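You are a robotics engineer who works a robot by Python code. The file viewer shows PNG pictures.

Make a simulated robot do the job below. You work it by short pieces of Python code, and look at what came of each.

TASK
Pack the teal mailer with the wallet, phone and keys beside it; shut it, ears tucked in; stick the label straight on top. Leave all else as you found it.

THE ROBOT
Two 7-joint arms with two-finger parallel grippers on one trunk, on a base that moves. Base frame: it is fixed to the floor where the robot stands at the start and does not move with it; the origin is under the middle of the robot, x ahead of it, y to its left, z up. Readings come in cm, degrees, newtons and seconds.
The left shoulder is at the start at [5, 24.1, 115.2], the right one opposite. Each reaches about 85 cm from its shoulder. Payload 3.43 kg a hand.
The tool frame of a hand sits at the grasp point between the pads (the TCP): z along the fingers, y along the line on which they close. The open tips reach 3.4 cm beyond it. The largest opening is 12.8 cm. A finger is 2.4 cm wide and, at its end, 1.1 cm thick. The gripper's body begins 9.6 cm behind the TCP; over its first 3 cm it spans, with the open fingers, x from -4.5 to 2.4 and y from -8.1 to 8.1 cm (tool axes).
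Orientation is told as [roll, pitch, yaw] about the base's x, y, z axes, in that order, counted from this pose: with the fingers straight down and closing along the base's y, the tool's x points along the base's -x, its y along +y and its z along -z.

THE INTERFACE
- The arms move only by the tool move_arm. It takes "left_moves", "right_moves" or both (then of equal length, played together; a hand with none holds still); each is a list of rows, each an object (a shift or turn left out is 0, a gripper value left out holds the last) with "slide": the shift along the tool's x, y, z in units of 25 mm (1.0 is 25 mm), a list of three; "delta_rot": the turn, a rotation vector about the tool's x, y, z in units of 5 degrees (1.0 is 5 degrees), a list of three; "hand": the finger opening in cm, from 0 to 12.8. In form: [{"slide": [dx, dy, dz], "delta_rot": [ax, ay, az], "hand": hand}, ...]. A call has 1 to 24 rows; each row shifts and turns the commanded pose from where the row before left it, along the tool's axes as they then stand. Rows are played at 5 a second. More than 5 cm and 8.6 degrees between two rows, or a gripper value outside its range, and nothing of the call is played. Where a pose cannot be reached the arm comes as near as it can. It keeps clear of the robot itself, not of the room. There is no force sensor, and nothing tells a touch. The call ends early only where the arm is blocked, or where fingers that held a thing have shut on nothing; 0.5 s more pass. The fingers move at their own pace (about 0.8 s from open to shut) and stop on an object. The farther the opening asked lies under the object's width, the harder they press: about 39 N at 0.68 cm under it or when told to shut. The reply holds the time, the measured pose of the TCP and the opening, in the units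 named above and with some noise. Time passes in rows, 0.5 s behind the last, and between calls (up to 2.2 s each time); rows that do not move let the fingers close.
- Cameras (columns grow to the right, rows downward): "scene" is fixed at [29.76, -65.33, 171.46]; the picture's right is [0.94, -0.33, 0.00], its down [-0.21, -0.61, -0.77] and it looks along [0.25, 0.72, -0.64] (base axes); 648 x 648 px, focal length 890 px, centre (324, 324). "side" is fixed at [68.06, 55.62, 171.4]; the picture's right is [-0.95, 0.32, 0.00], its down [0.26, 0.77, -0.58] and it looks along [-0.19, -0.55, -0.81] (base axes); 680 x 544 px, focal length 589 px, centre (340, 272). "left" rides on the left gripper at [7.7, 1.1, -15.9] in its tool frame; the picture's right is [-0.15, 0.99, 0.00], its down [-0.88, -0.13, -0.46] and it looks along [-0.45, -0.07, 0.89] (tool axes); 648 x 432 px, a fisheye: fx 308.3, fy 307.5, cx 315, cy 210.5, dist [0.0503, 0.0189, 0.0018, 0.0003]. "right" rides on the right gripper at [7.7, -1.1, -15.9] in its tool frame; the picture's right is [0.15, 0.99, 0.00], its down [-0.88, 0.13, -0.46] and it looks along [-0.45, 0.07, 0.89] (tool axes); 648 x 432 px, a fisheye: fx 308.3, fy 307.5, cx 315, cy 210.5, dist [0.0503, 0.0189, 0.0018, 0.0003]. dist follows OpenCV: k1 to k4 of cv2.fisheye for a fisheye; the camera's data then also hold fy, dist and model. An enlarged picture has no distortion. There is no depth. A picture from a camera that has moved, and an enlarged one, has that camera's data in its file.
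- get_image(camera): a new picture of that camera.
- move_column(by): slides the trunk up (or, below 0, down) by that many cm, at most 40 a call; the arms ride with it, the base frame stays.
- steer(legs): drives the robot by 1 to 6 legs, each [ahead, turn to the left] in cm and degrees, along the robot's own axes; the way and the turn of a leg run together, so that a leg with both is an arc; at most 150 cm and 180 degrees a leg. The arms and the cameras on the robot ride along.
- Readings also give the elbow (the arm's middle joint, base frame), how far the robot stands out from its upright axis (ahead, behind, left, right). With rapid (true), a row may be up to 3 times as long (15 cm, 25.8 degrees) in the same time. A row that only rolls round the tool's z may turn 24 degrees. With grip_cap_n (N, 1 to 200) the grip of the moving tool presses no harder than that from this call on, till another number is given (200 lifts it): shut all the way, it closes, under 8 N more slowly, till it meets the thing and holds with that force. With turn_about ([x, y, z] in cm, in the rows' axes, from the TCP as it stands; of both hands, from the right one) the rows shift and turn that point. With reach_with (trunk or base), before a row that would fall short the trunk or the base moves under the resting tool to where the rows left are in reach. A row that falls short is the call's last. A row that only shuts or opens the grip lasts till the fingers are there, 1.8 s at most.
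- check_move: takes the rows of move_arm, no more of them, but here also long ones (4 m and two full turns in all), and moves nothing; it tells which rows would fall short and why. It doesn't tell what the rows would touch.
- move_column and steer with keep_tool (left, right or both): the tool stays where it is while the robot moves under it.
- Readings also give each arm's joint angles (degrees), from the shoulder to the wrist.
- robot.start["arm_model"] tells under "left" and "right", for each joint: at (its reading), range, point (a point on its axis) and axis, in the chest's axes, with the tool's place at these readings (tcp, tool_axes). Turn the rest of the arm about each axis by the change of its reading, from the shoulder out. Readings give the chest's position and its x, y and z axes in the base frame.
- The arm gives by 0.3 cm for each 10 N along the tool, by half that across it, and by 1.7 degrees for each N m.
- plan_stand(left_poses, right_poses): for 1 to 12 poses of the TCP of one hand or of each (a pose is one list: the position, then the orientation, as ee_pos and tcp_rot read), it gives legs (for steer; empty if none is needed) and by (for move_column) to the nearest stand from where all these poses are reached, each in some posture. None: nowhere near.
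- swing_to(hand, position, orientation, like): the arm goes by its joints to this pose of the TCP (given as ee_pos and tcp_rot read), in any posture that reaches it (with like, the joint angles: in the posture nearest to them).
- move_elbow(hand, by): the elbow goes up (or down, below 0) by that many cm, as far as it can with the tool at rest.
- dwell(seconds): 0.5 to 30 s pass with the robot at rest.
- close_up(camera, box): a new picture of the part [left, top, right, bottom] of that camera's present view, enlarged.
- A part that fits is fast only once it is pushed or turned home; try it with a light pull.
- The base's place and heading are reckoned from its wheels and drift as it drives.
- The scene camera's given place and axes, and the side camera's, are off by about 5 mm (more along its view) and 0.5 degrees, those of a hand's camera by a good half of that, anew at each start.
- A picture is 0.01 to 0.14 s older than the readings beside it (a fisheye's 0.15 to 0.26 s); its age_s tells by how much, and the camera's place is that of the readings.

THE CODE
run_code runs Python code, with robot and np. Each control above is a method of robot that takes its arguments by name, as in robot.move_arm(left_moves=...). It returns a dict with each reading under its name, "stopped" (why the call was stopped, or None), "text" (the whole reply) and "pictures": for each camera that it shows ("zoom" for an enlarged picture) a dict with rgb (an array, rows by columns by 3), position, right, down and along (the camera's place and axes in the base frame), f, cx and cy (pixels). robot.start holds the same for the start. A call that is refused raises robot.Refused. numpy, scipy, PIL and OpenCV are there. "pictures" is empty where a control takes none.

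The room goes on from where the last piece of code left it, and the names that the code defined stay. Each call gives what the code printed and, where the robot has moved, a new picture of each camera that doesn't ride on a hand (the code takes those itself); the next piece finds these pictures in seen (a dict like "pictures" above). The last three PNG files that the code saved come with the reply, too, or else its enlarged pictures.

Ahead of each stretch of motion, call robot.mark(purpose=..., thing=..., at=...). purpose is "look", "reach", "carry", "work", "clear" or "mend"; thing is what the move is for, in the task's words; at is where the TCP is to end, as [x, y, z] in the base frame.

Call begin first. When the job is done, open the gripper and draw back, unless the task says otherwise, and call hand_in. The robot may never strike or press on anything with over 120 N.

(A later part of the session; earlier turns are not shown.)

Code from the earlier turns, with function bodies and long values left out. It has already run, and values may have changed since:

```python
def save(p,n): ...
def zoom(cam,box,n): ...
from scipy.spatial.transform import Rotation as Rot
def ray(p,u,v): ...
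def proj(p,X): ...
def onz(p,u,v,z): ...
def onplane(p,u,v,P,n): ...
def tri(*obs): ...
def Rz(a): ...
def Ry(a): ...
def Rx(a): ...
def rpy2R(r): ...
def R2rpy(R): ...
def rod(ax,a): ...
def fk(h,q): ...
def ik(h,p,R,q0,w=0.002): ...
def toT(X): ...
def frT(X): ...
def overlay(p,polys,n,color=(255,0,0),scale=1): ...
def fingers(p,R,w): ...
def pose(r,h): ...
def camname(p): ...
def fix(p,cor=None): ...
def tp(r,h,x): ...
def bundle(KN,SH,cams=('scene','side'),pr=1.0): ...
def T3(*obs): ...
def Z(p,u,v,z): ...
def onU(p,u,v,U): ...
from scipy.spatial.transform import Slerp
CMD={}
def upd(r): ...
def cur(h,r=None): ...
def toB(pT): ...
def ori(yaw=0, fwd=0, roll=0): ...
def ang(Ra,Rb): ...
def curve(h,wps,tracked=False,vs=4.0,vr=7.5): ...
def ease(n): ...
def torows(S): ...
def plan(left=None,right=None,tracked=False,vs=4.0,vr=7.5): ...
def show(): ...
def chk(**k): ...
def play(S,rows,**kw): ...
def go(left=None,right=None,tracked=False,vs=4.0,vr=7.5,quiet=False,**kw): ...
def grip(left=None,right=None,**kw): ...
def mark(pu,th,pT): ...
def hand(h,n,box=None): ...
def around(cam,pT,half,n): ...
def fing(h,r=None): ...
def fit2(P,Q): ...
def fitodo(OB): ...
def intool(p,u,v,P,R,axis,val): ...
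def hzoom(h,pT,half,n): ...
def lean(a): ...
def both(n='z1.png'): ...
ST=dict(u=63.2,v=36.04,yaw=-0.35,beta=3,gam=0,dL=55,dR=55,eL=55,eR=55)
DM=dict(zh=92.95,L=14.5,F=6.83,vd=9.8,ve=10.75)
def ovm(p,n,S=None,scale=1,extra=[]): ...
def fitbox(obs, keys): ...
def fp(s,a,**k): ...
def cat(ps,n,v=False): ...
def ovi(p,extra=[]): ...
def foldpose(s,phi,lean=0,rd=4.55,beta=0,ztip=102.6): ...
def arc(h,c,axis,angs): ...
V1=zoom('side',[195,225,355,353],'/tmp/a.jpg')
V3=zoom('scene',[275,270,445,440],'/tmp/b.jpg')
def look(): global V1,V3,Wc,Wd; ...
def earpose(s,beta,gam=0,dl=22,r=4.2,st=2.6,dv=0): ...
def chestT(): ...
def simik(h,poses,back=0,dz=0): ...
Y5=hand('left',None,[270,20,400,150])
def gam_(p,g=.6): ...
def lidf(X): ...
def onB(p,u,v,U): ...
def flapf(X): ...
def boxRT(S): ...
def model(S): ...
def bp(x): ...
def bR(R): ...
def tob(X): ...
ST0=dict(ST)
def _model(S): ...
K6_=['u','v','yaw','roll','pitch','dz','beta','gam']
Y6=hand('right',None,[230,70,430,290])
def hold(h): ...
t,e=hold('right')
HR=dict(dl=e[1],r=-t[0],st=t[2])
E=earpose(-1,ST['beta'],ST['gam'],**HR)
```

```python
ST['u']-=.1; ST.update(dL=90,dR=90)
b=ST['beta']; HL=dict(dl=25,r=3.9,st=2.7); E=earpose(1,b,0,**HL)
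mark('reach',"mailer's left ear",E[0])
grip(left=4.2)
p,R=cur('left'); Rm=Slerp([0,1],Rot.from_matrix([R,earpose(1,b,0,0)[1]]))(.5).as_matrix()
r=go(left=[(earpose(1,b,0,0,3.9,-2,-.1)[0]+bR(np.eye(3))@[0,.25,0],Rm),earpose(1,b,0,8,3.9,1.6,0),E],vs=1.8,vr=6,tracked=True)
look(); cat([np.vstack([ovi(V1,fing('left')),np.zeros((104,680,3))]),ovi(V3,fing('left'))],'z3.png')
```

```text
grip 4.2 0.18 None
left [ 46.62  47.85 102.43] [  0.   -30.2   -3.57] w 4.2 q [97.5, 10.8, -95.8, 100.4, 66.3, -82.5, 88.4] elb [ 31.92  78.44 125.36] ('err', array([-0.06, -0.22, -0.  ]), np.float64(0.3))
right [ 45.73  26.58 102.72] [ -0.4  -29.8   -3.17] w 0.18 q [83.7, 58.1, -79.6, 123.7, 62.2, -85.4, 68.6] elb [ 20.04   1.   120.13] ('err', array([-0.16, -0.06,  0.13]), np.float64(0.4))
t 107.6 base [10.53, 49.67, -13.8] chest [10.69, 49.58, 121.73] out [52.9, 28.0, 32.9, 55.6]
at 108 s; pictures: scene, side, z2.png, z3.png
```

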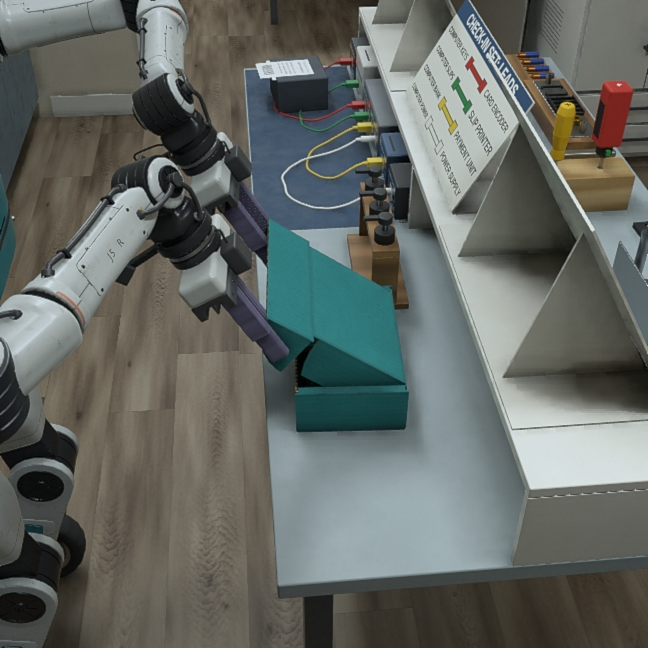

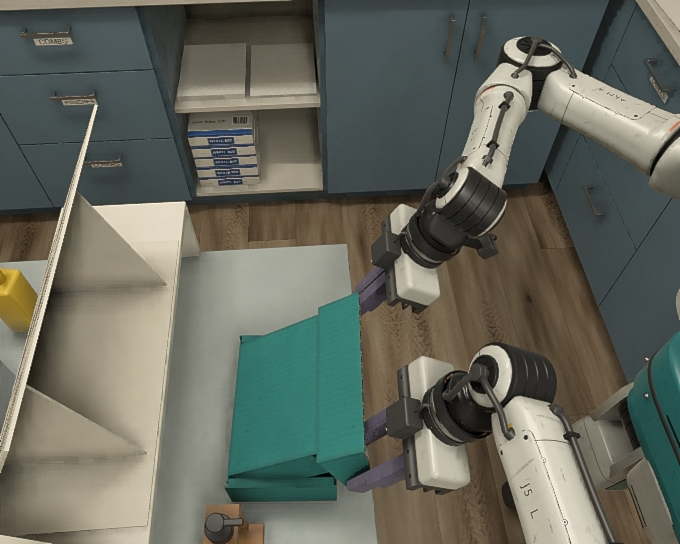

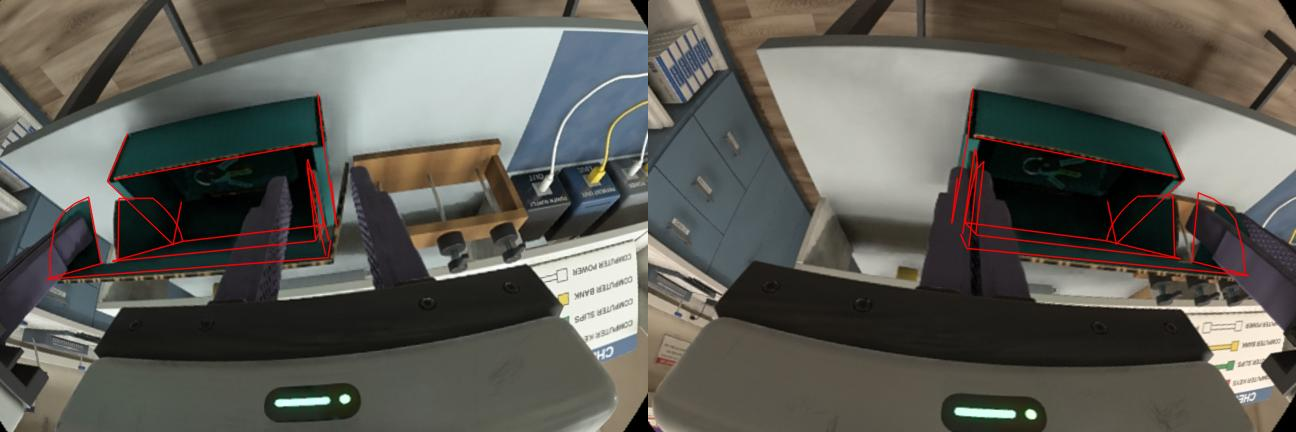

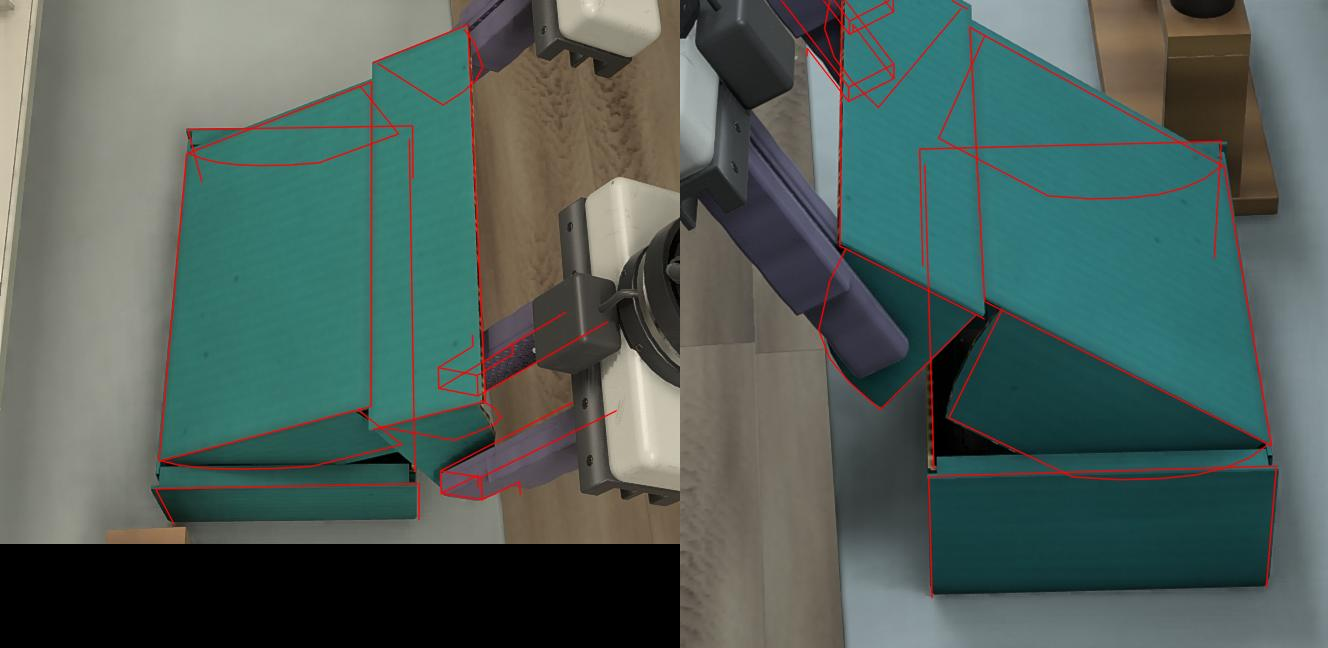

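```python
grip(left=0,grip_cap_n=39)
ST['u']+=.1; ST.update(eL=90,eR=90)
Hc=bp([0,0,DM['zh']]); Hax=bR(np.eye(3))@[0,-1,0]; A_=[5,10,15,20,26,31]
mark('work',"mailer's lid",arc('left',Hc,Hax,A_)[-1][0])
r=go(left=arc('left',Hc,Hax,A_),right=arc('right',Hc,Hax,A_),tracked=True,vr=3.5)
ST['beta']+=31; look()
def slots(n='z1.png',half=55):
    global Y5,Y6
    M=model(ST); Y5=hzoom('left',M['earL'][1],half,None); Y6=hzoom('right',M['earR'][1],half,None); cat([gam_(Y5),gam_(Y6)],n)
slots()
```

```text
grip 0.22 0.18 None
left [44.29 48.28 91.61] [ -0.4  -61.3   -2.87] w 0.22 q [83.5, 3.1, -121.6, 110.0, 15.4, -92.3, 123.1] elb [ 32.1   74.61 116.9 ] ('err', array([-0.06,  0.08, -0.08]), np.float64(0.2))
right [43.39 26.6  92.16] [ -0.2  -60.9   -3.27] w 0.18 q [55.6, 61.6, -97.0, 133.6, -11.5, -76.1, 98.6] elb [ 15.26  -0.17 112.23] ('err', array([-0.02, -0.19,  0.11]), np.float64(0.2))
t 110.8 base [10.53, 49.66, -13.8] chest [10.77, 49.7, 121.78] out [51.2, 28.0, 31.0, 56.4]
at 111 s; pictures: scene, side, z2.png, z3.png, z1.png
```

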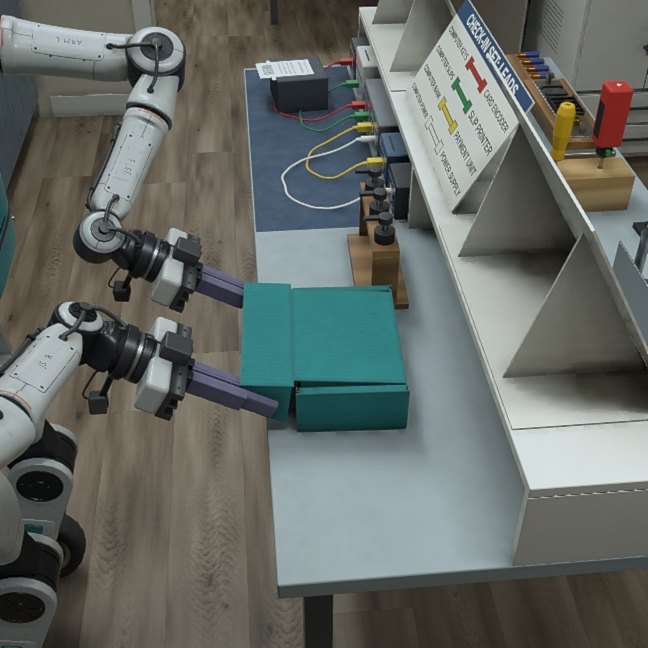

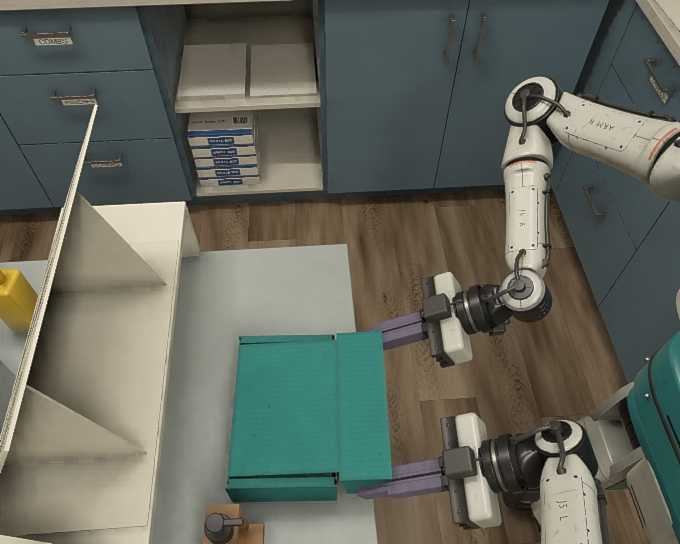

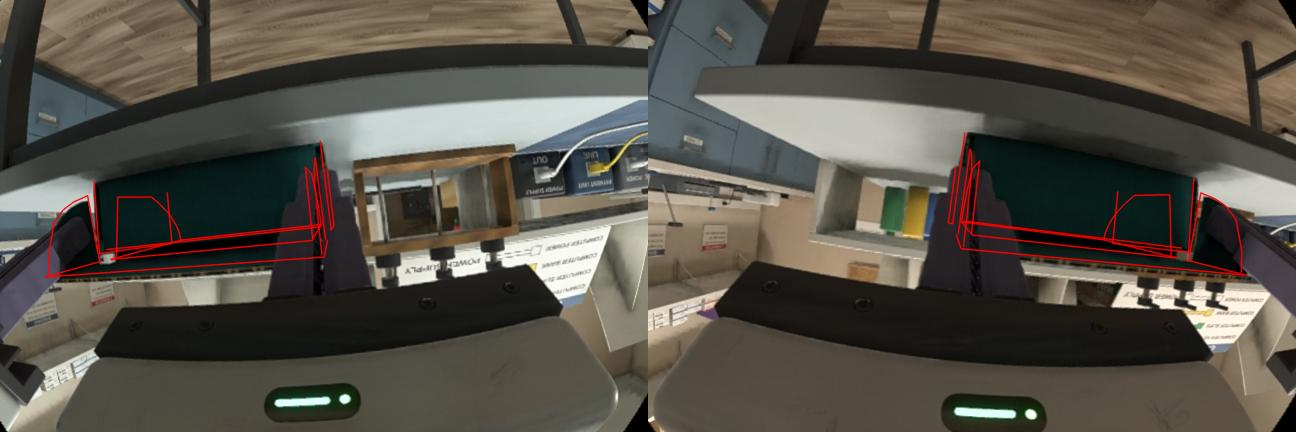

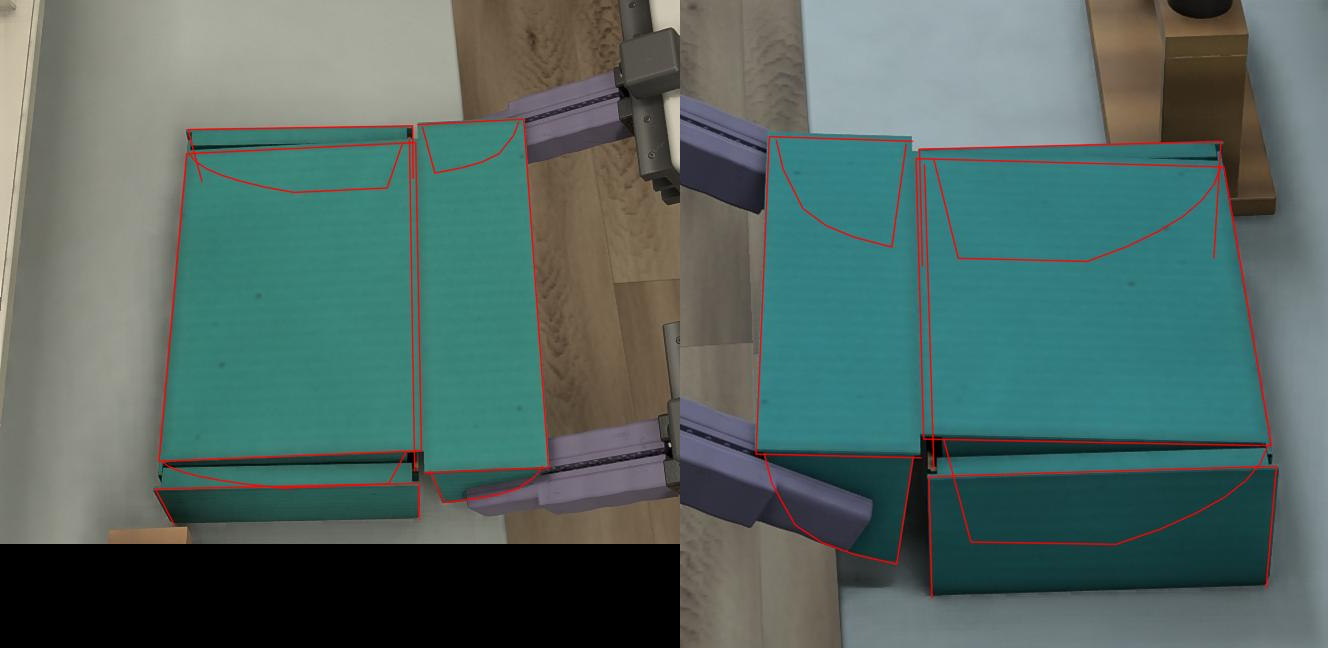

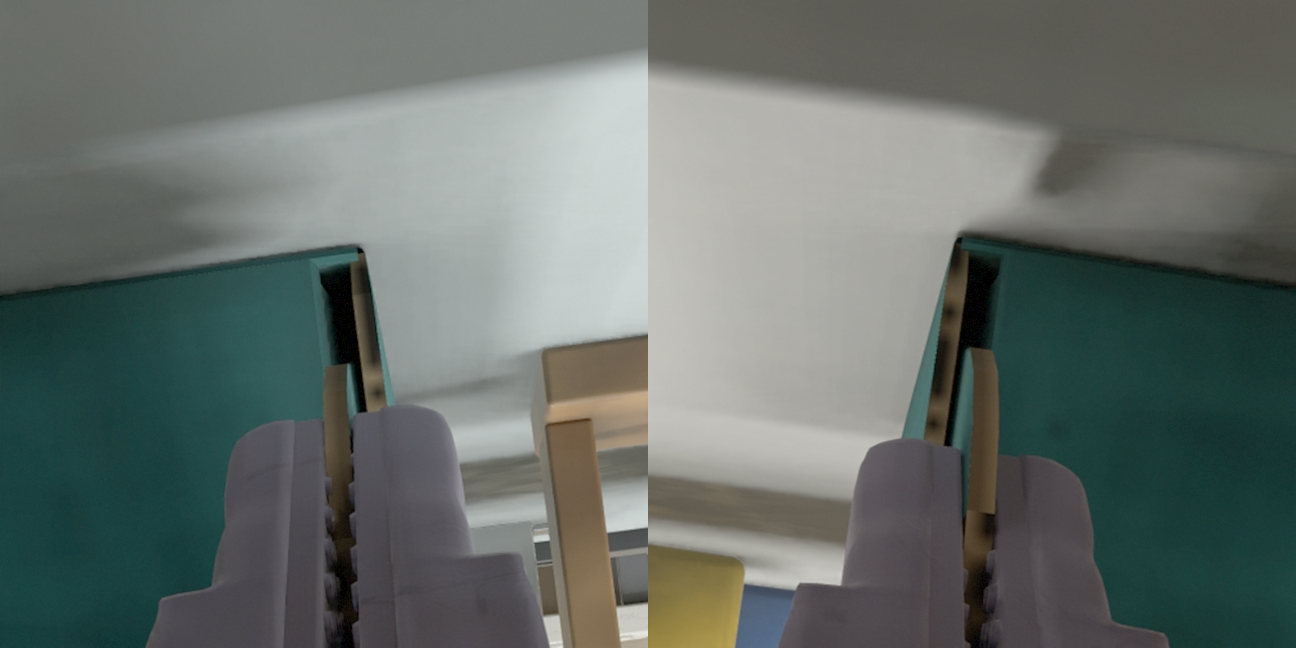

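```python
def offs(pl,pr):
    U=tob(model(ST)['earL'][1])[0]
    for p,(e1,e2,y,si,so),n in((Y5,pl,'L'),(Y6,pr,'R')):
        o=648 if n=='R' else 0
        print(n,'ear',onB(p,e1-o,y,U)[1].round(2),onB(p,e2-o,y,U)[1].round(2),'slot',onB(p,si-o,y,-14.13)[1].round(2),onB(p,so-o,y,-14.35)[1].round(2))
offs((325,349,366,335,361),(993,971,349,989,958))
def lidflap(h,db,dg,n=3,dv=0):
    p,R=CMD[h]; out=[]; H=bp([0,0,DM['zh']]); ax=bR(np.eye(3))@[0,-1,0]; C=bp(np.array([0,0,DM['zh']])+Ry(-ST['beta'])@[0,0,DM['L']])
    for k in np.linspace(0,1,n+1)[1:]:
        Q=rod(ax,np.radians(dg*k)); Q2=rod(ax,np.radians(db*k)); out.append((H+Q2@(C+Q@(p-C)-H)-ax*dv*k,Q2@Q@R))
    return out
db=88.8-ST['beta']
mark('work',"mailer's ears into their slots",lidflap('left',db,28)[-1][0])
r=go(left=lidflap('left',db,6.5,dv=.05),right=lidflap('right',db,6.5,dv=-.03),tracked=True,vr=2.5)
ST['beta']+=db; ST['gam']+=6.5; look(); slots(half=36)
```

```text
L ear 10.69 11.0 slot 10.74 11.11
R ear -10.4 -10.69 slot -10.33 -10.77
left [44.7  48.13 89.98] [ -1.4  -70.3   -1.97] w 0.17 q [79.6, -0.7, -128.3, 105.2, 5.6, -97.0, 128.9] elb [ 31.82  72.62 114.99] ('err', array([-0.04, -0.1 , -0.13]), np.float64(0.5))
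right [43.55 26.62 90.64] [ -0.6  -69.9   -2.57] w 0.18 q [49.3, 59.1, -99.7, 128.1, -29.2, -77.0, 105.7] elb [ 14.97   0.65 109.88] ('err', array([-0.18, -0.12,  0.13]), np.float64(0.3))
t 112.1 base [10.53, 49.67, -13.8] chest [10.68, 49.71, 121.8] out [51.6, 28.0, 30.2, 55.8]
at 112 s; pictures: scene, side, z2.png, z3.png, z1.png
```

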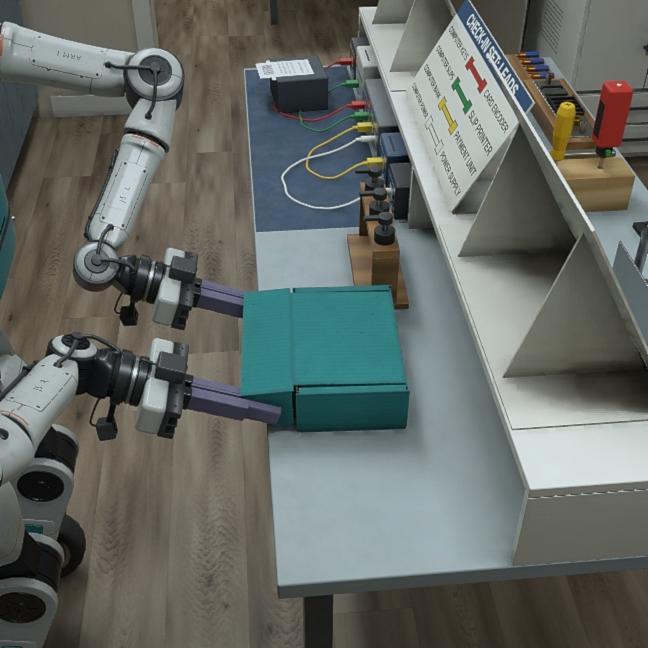

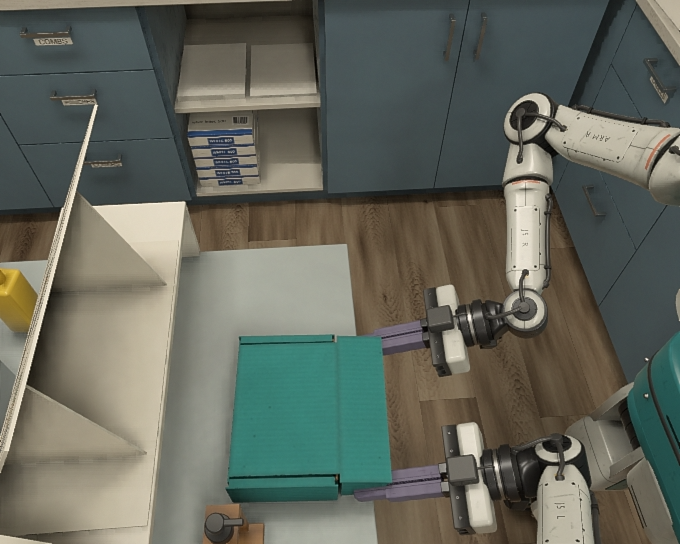

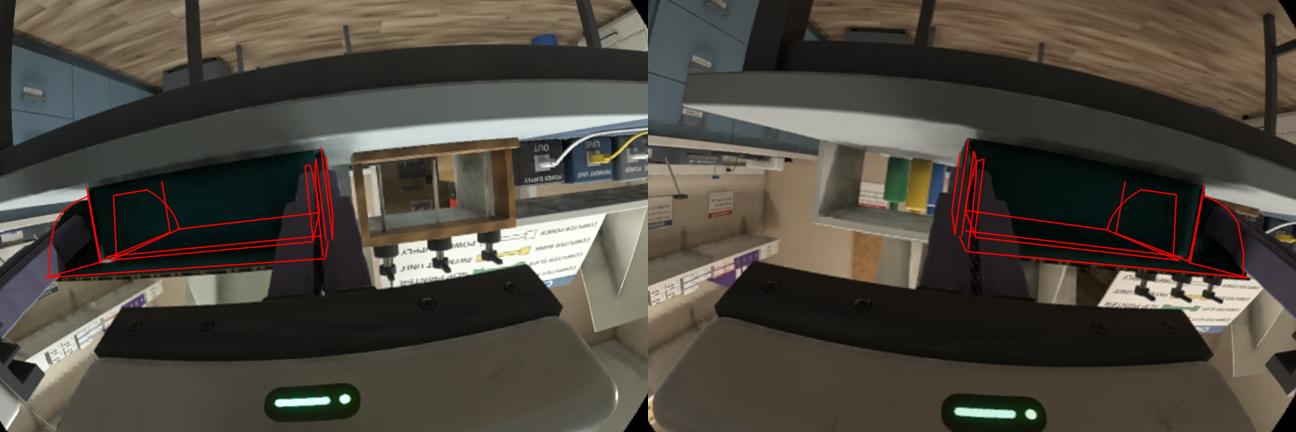

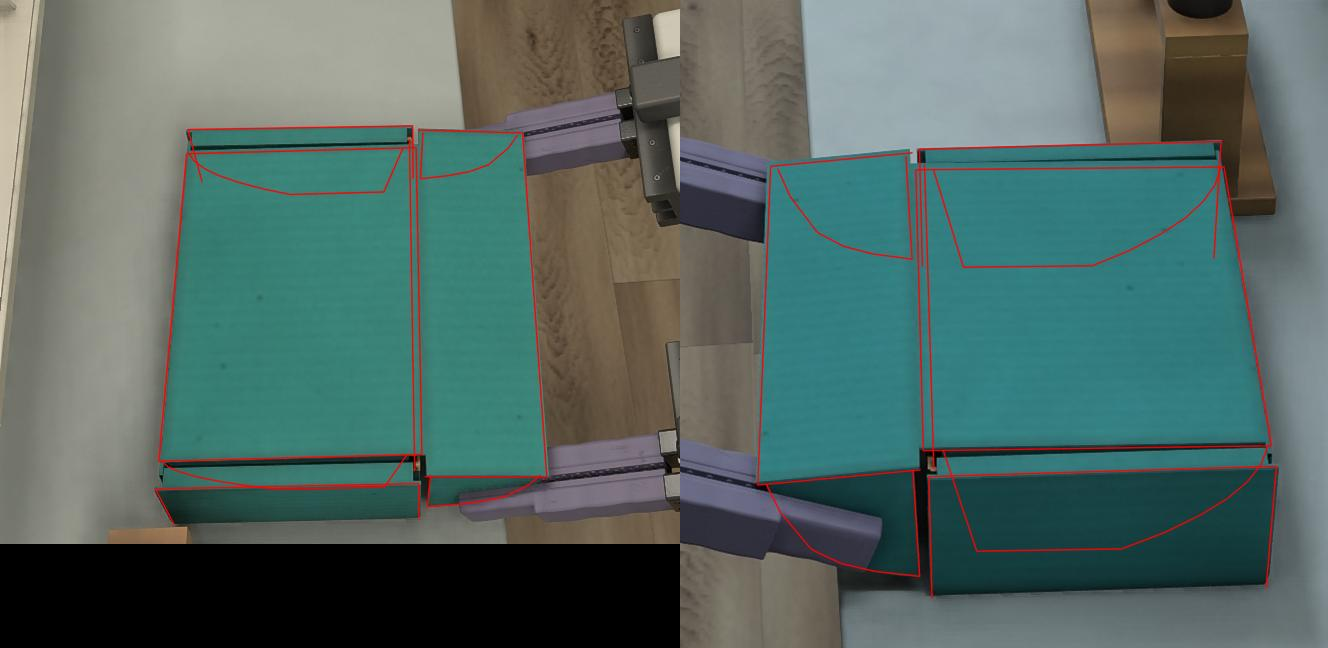

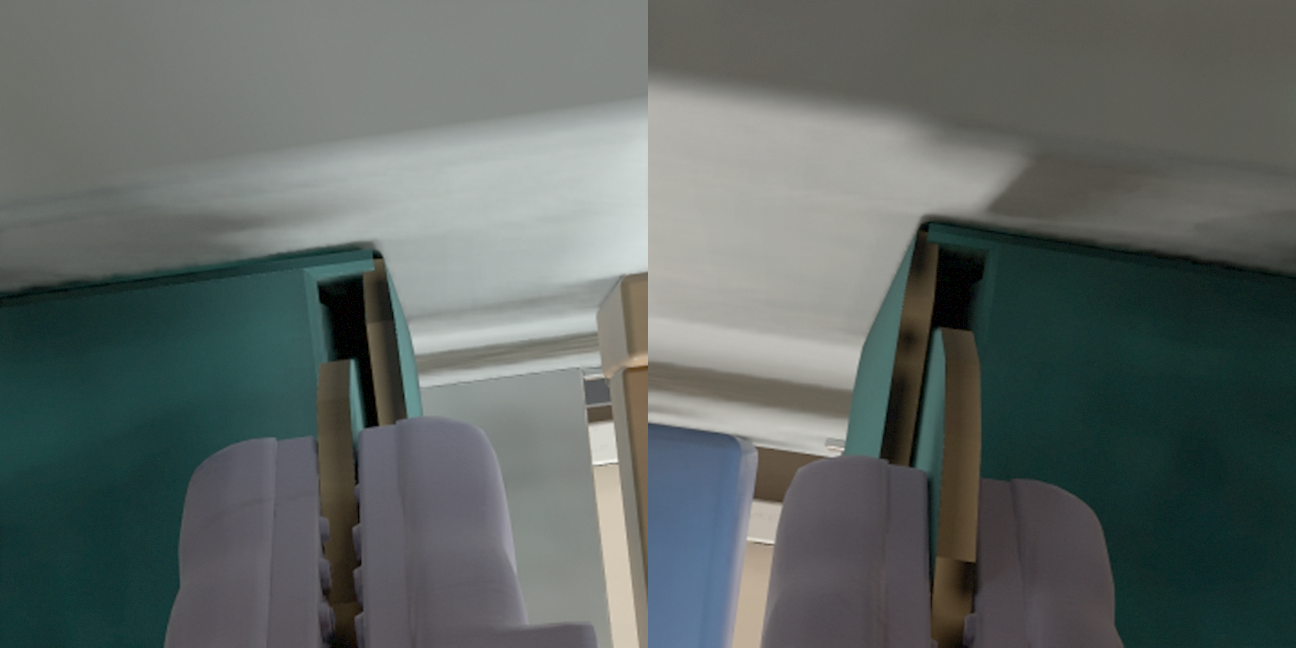

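```python
def earturn(h,de,PR=None):
    # de>0 folds further inward
    s=1 if h=='left' else -1; p,R=PR or CMD[h]; M=model(ST)['ear'+('L' if s>0 else 'R')]; a=M[-1]-M[0]; a/=np.linalg.norm(a); Q=rod(a,np.radians(s*de)); return M[0]+Q@(p-M[0]),Q@R
def step(dg,dl=0,dr=0,db=0,n=3,vr=1.5,shift=(0,0,0)):
    W={}
    for h,de in(('left',dl),('right',dr)):
        c=CMD[h]; CMD[h]=earturn(h,de); W[h]=([CMD[h]] if (dl or dr) else [])+[(p+bR(np.eye(3))@np.array(shift,float)*(i+1)/n,R) for i,(p,R) in enumerate(lidflap(h,db,dg,n))]; CMD[h]=c
    go(left=W['left'],right=W['right'],tracked=True,vr=vr); ST['gam']+=dg; ST['beta']+=db
print(tob(earturn('left',-.9)[0])-tob(CMD['left'][0]),tob(earturn('right',-.3)[0])-tob(CMD['right'][0]))
step(2.0,-.9,-.3,db=.3,vr=1)
slots(half=30)
```

```text
[-0.    0.04  0.  ] [-0.   -0.01  0.  ]
left [44.72 48.26 89.6 ] [  2.7  -72.3   -5.77] w 0.17 q [78.4, -1.7, -129.7, 103.5, 3.8, -98.4, 128.8] elb [ 31.23  72.34 114.46] ('err', array([-0.15, -0.01, -0.21]), np.float64(0.3))
right [43.78 26.59 90.32] [ -0.6  -72.    -2.47] w 0.18 q [48.1, 58.3, -100.2, 126.5, -33.0, -77.4, 107.4] elb [ 15.17   0.83 109.44] ('err', array([-0.06, -0.13,  0.1 ]), np.float64(0.4))
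t 113.3 base [10.53, 49.66, -13.8] chest [10.69, 49.7, 121.8] out [51.8, 28.0, 30.0, 55.6]
at 113 s; pictures: scene, side, z1.png
```

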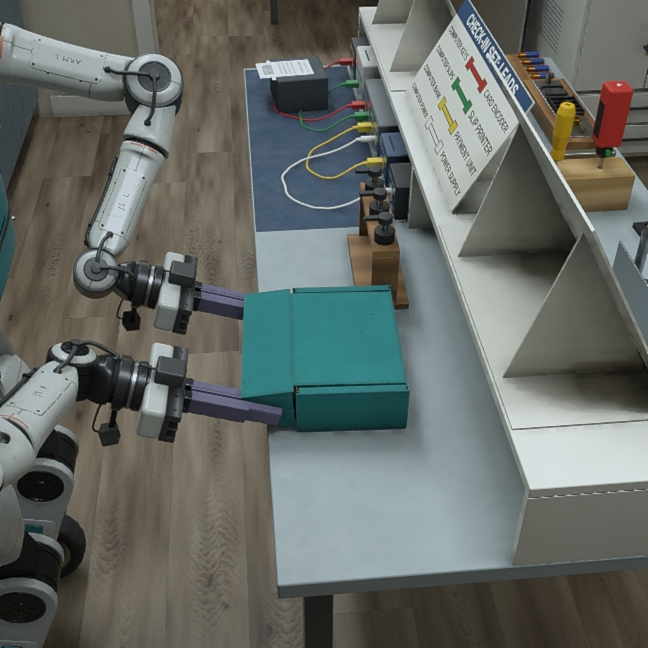

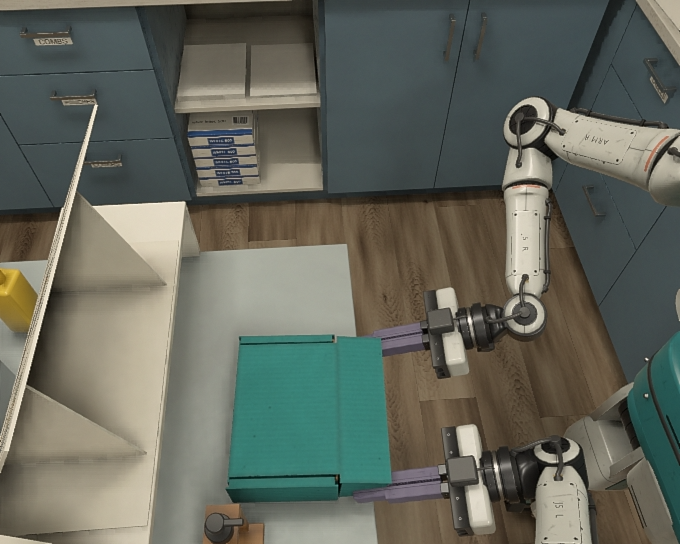

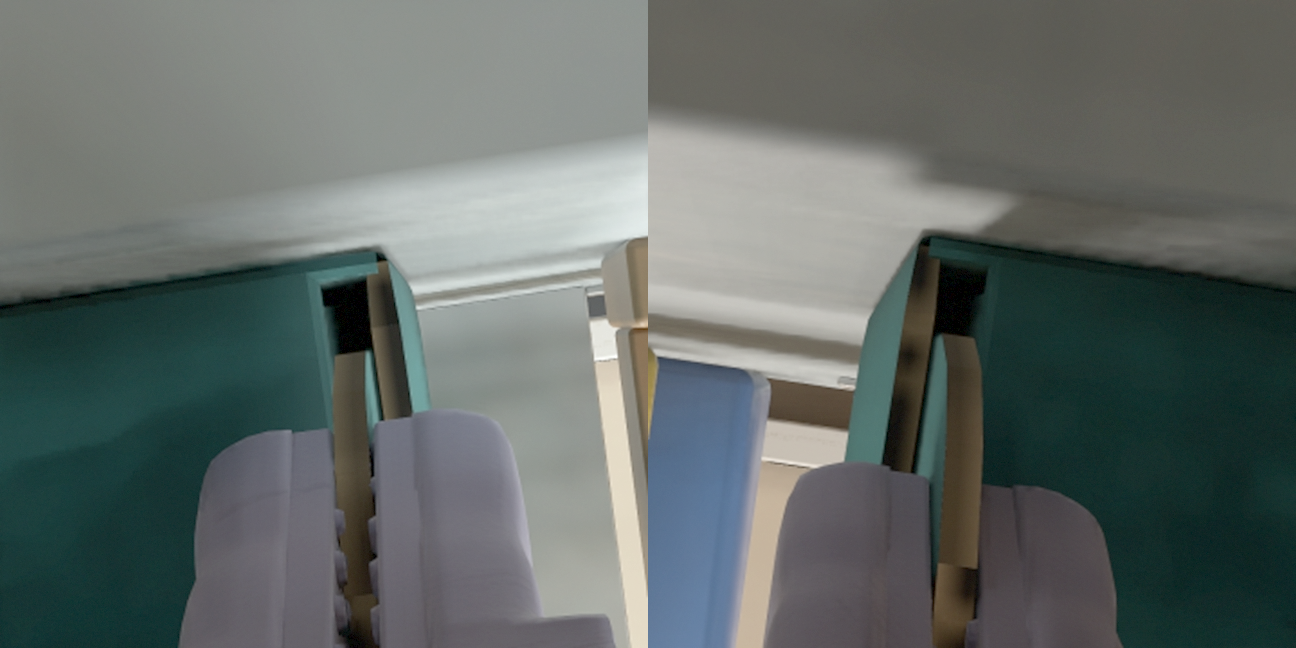

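```python
step(9.0,-.1,-.3,db=.2,vr=2)
look(); slots(half=36)
```

```text
left [45.35 48.3  88.81] [  5.3  -81.7   -8.57] w 0.2 q [69.2, -0.6, -129.5, 96.0, -11.6, -101.6, 126.0] elb [ 30.02  72.83 109.78] ('err', array([-0.11,  0.06, -0.11]), np.float64(0.4))
right [44.36 26.58 89.48] [ -4.7  -81.2    1.33] w 0.18 q [45.1, 54.4, -103.5, 118.6, -46.5, -81.2, 114.4] elb [ 15.62   2.26 107.62] ('err', array([ 0.  , -0.1 ,  0.12]), np.float64(0.3))
t 114.9 base [10.53, 49.67, -13.8] chest [10.68, 49.72, 121.85] out [52.3, 28.0, 30.2, 54.6]
at 115 s; pictures: scene, side, z2.png, z3.png, z1.png
```

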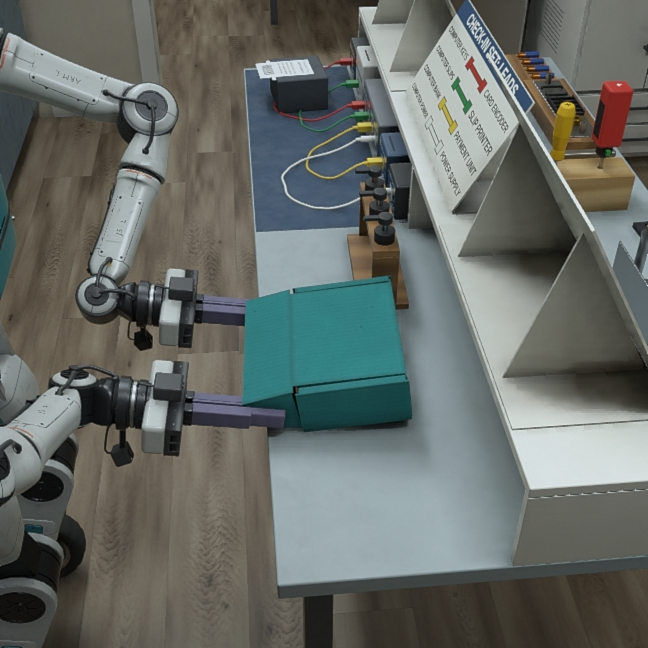

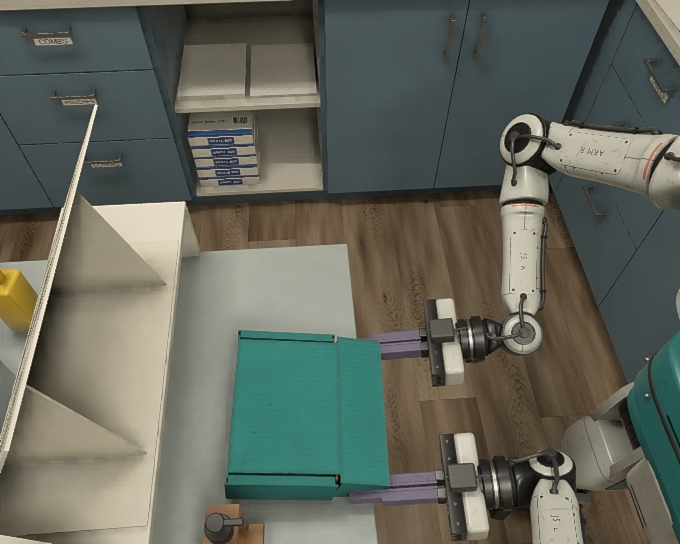

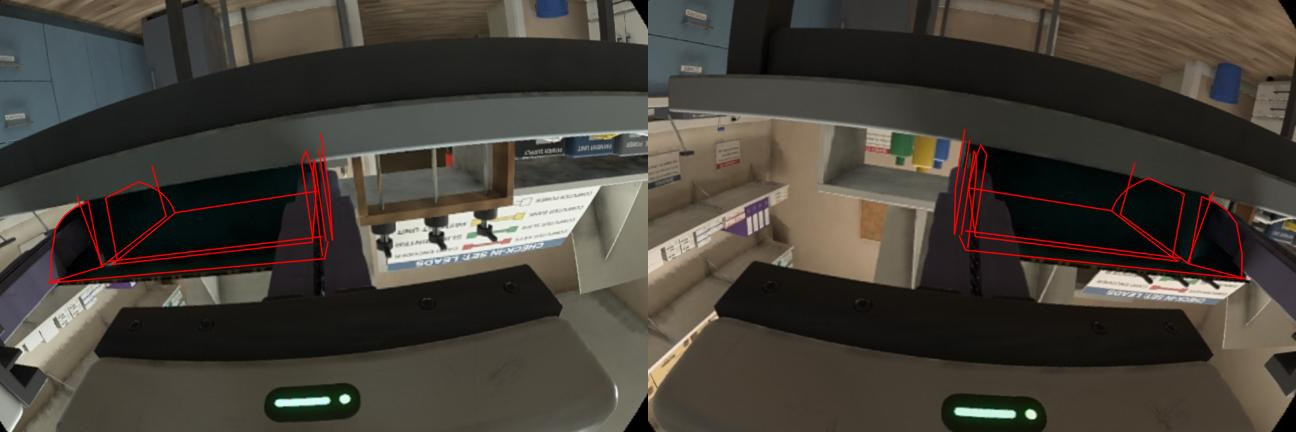

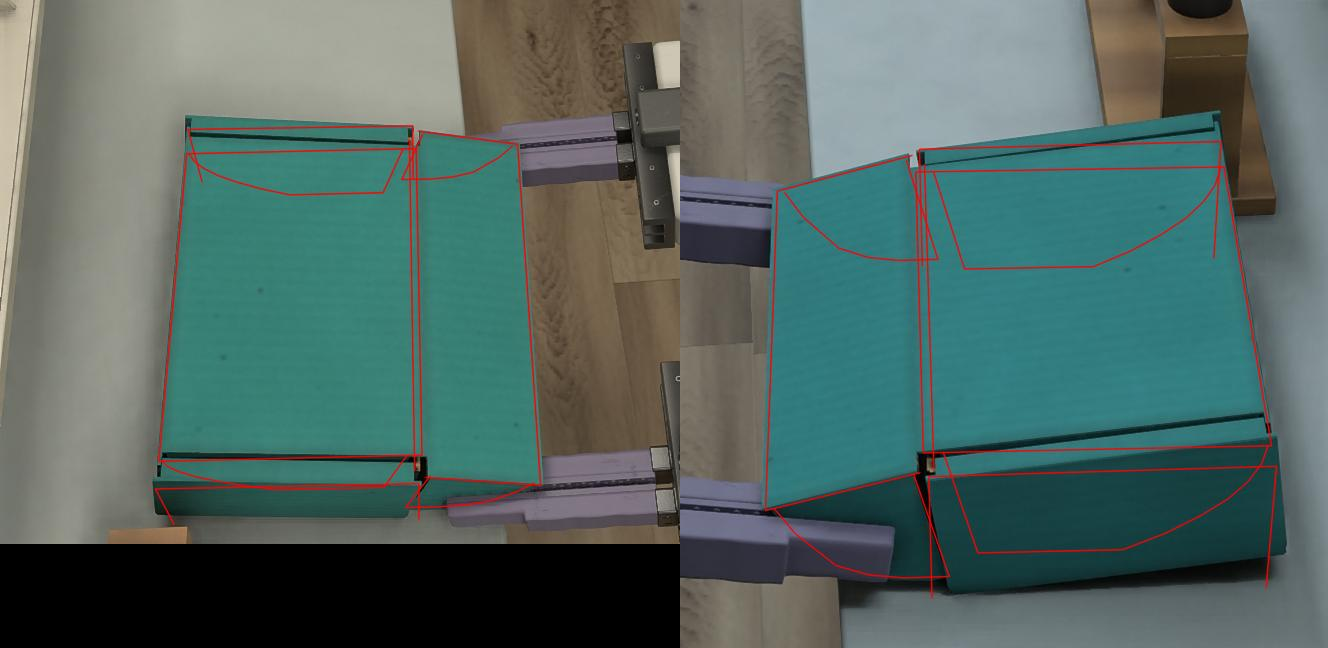

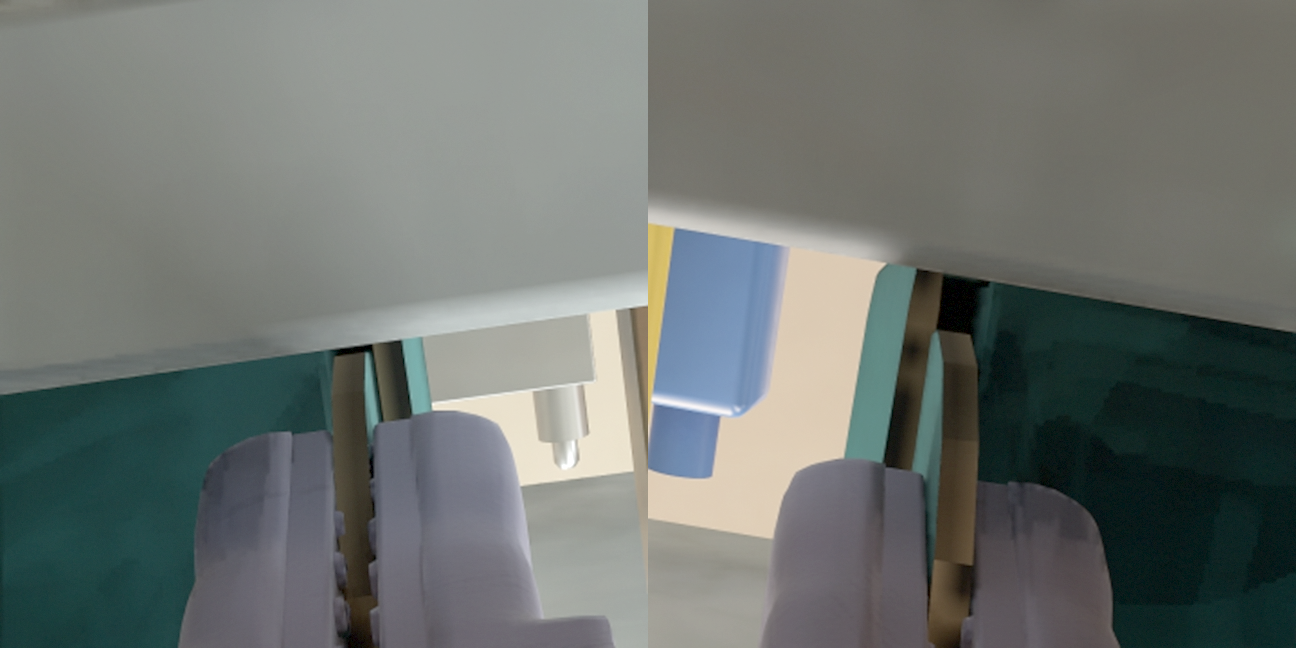

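```python
M=model(ST)
Y1=around('side',M['earL'][1]+[0,0,2],24,'/tmp/a.jpg'); Y3=around('scene',M['earR'][1]+[0,0,2.5],32,'/tmp/a.jpg'); cat([np.vstack([gam_(Y1),np.zeros((104,680,3))]),gam_(Y3,.5)],'z1.png')
Y7=hand('left',None,[60,170,150,260]); Y8=hand('right',None,[510,170,600,260]); cat([gam_(Y7,.45),gam_(Y8,.45)],'z2.png')
slots('z3.png',18)
```

```text
at 115 s; pictures: z1.png, z2.png, z3.png
```

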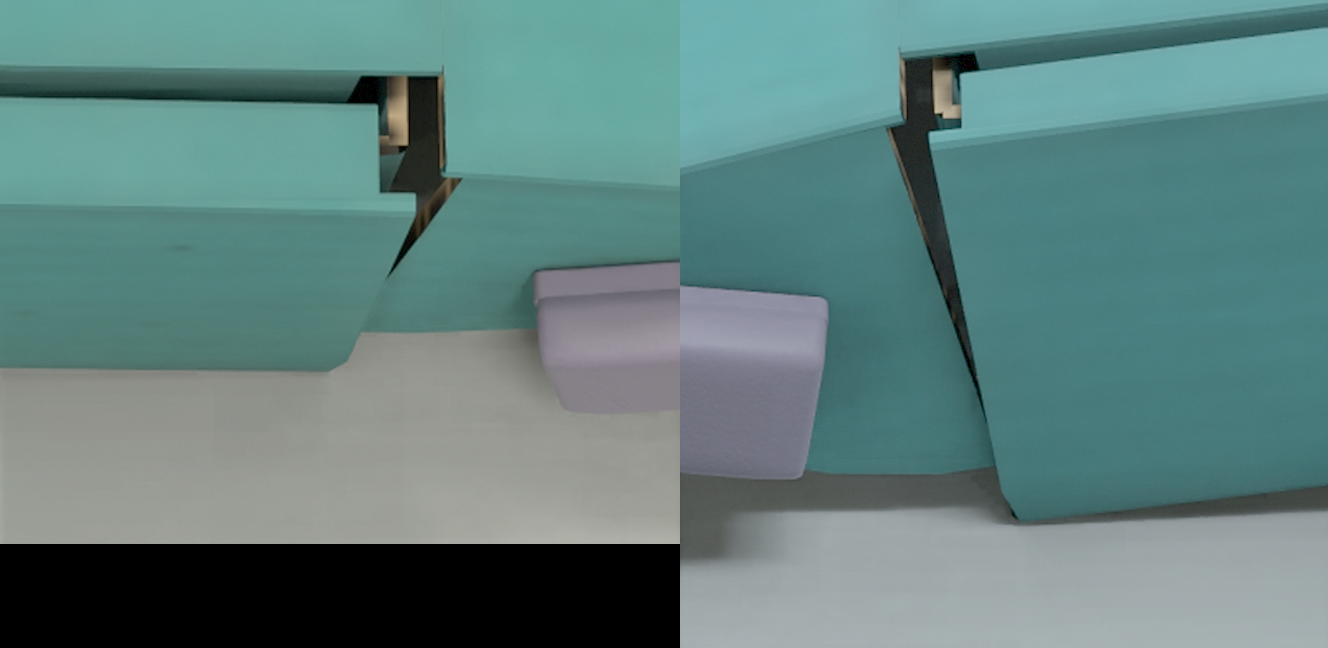

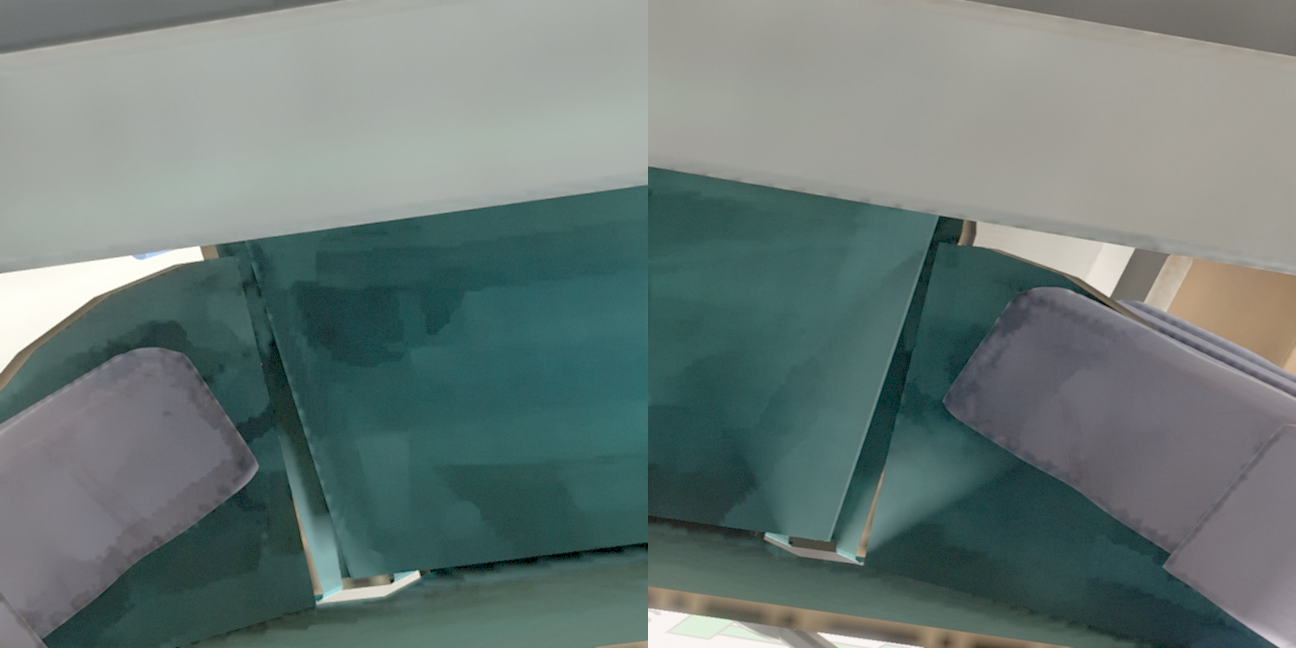

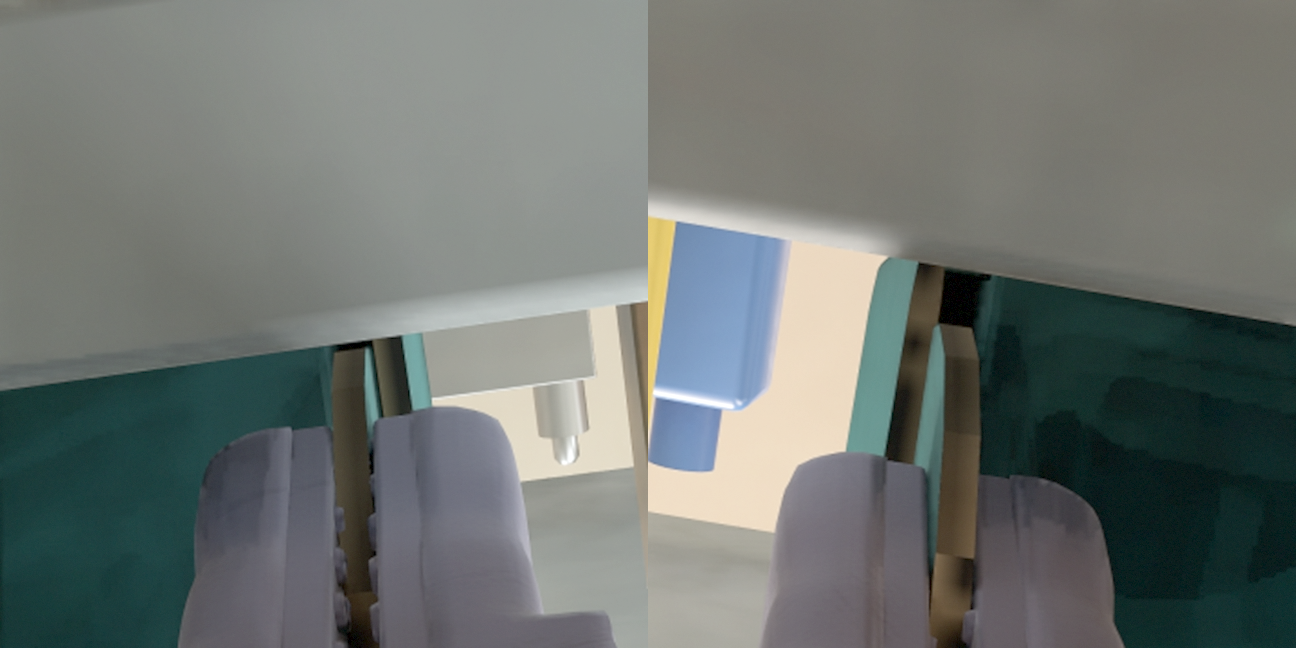

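```python
def shiftboth(*vs_,vs=.25):
    B=Rz(ST['yaw']); go(left=[(CMD['left'][0]+B@np.array(v,float),None) for v in vs_],right=[(CMD['right'][0]+B@np.array(v,float),None) for v in vs_],tracked=True,vs=vs)
shiftboth([0,0,-.35],[1.0,0,-.33])
ST['u']+=1.0; ST['v']-=.06
look()
M=model(ST)
Y1=around('side',M['earL'][1]+[0,0,2],24,'/tmp/a.jpg'); Y3=around('scene',M['earR'][1]+[0,0,2.5],32,'/tmp/a.jpg'); cat([np.vstack([gam_(Y1),np.zeros((104,680,3))]),gam_(Y3,.5)],'z1.png')
```

```text
left [46.47 48.21 88.48] [  5.   -81.8   -8.17] w 0.2 q [62.6, 4.1, -121.2, 94.2, -20.4, -97.4, 118.0] elb [ 28.39  75.26 106.65] ('err', array([ 0.01,  0.03, -0.11]), np.float64(0.3))
right [45.12 26.42 89.17] [ -5.1  -81.4    1.73] w 0.18 q [45.6, 53.8, -102.9, 117.0, -45.8, -79.9, 114.7] elb [ 15.77   2.44 107.46] ('err', array([-0.24, -0.21,  0.14]), np.float64(0.2))
t 116.6 base [10.53, 49.67, -13.8] chest [10.54, 49.69, 121.72] out [53.3, 28.0, 30.6, 54.4]
at 117 s; pictures: scene, side, z2.png, z3.png, z1.png
```

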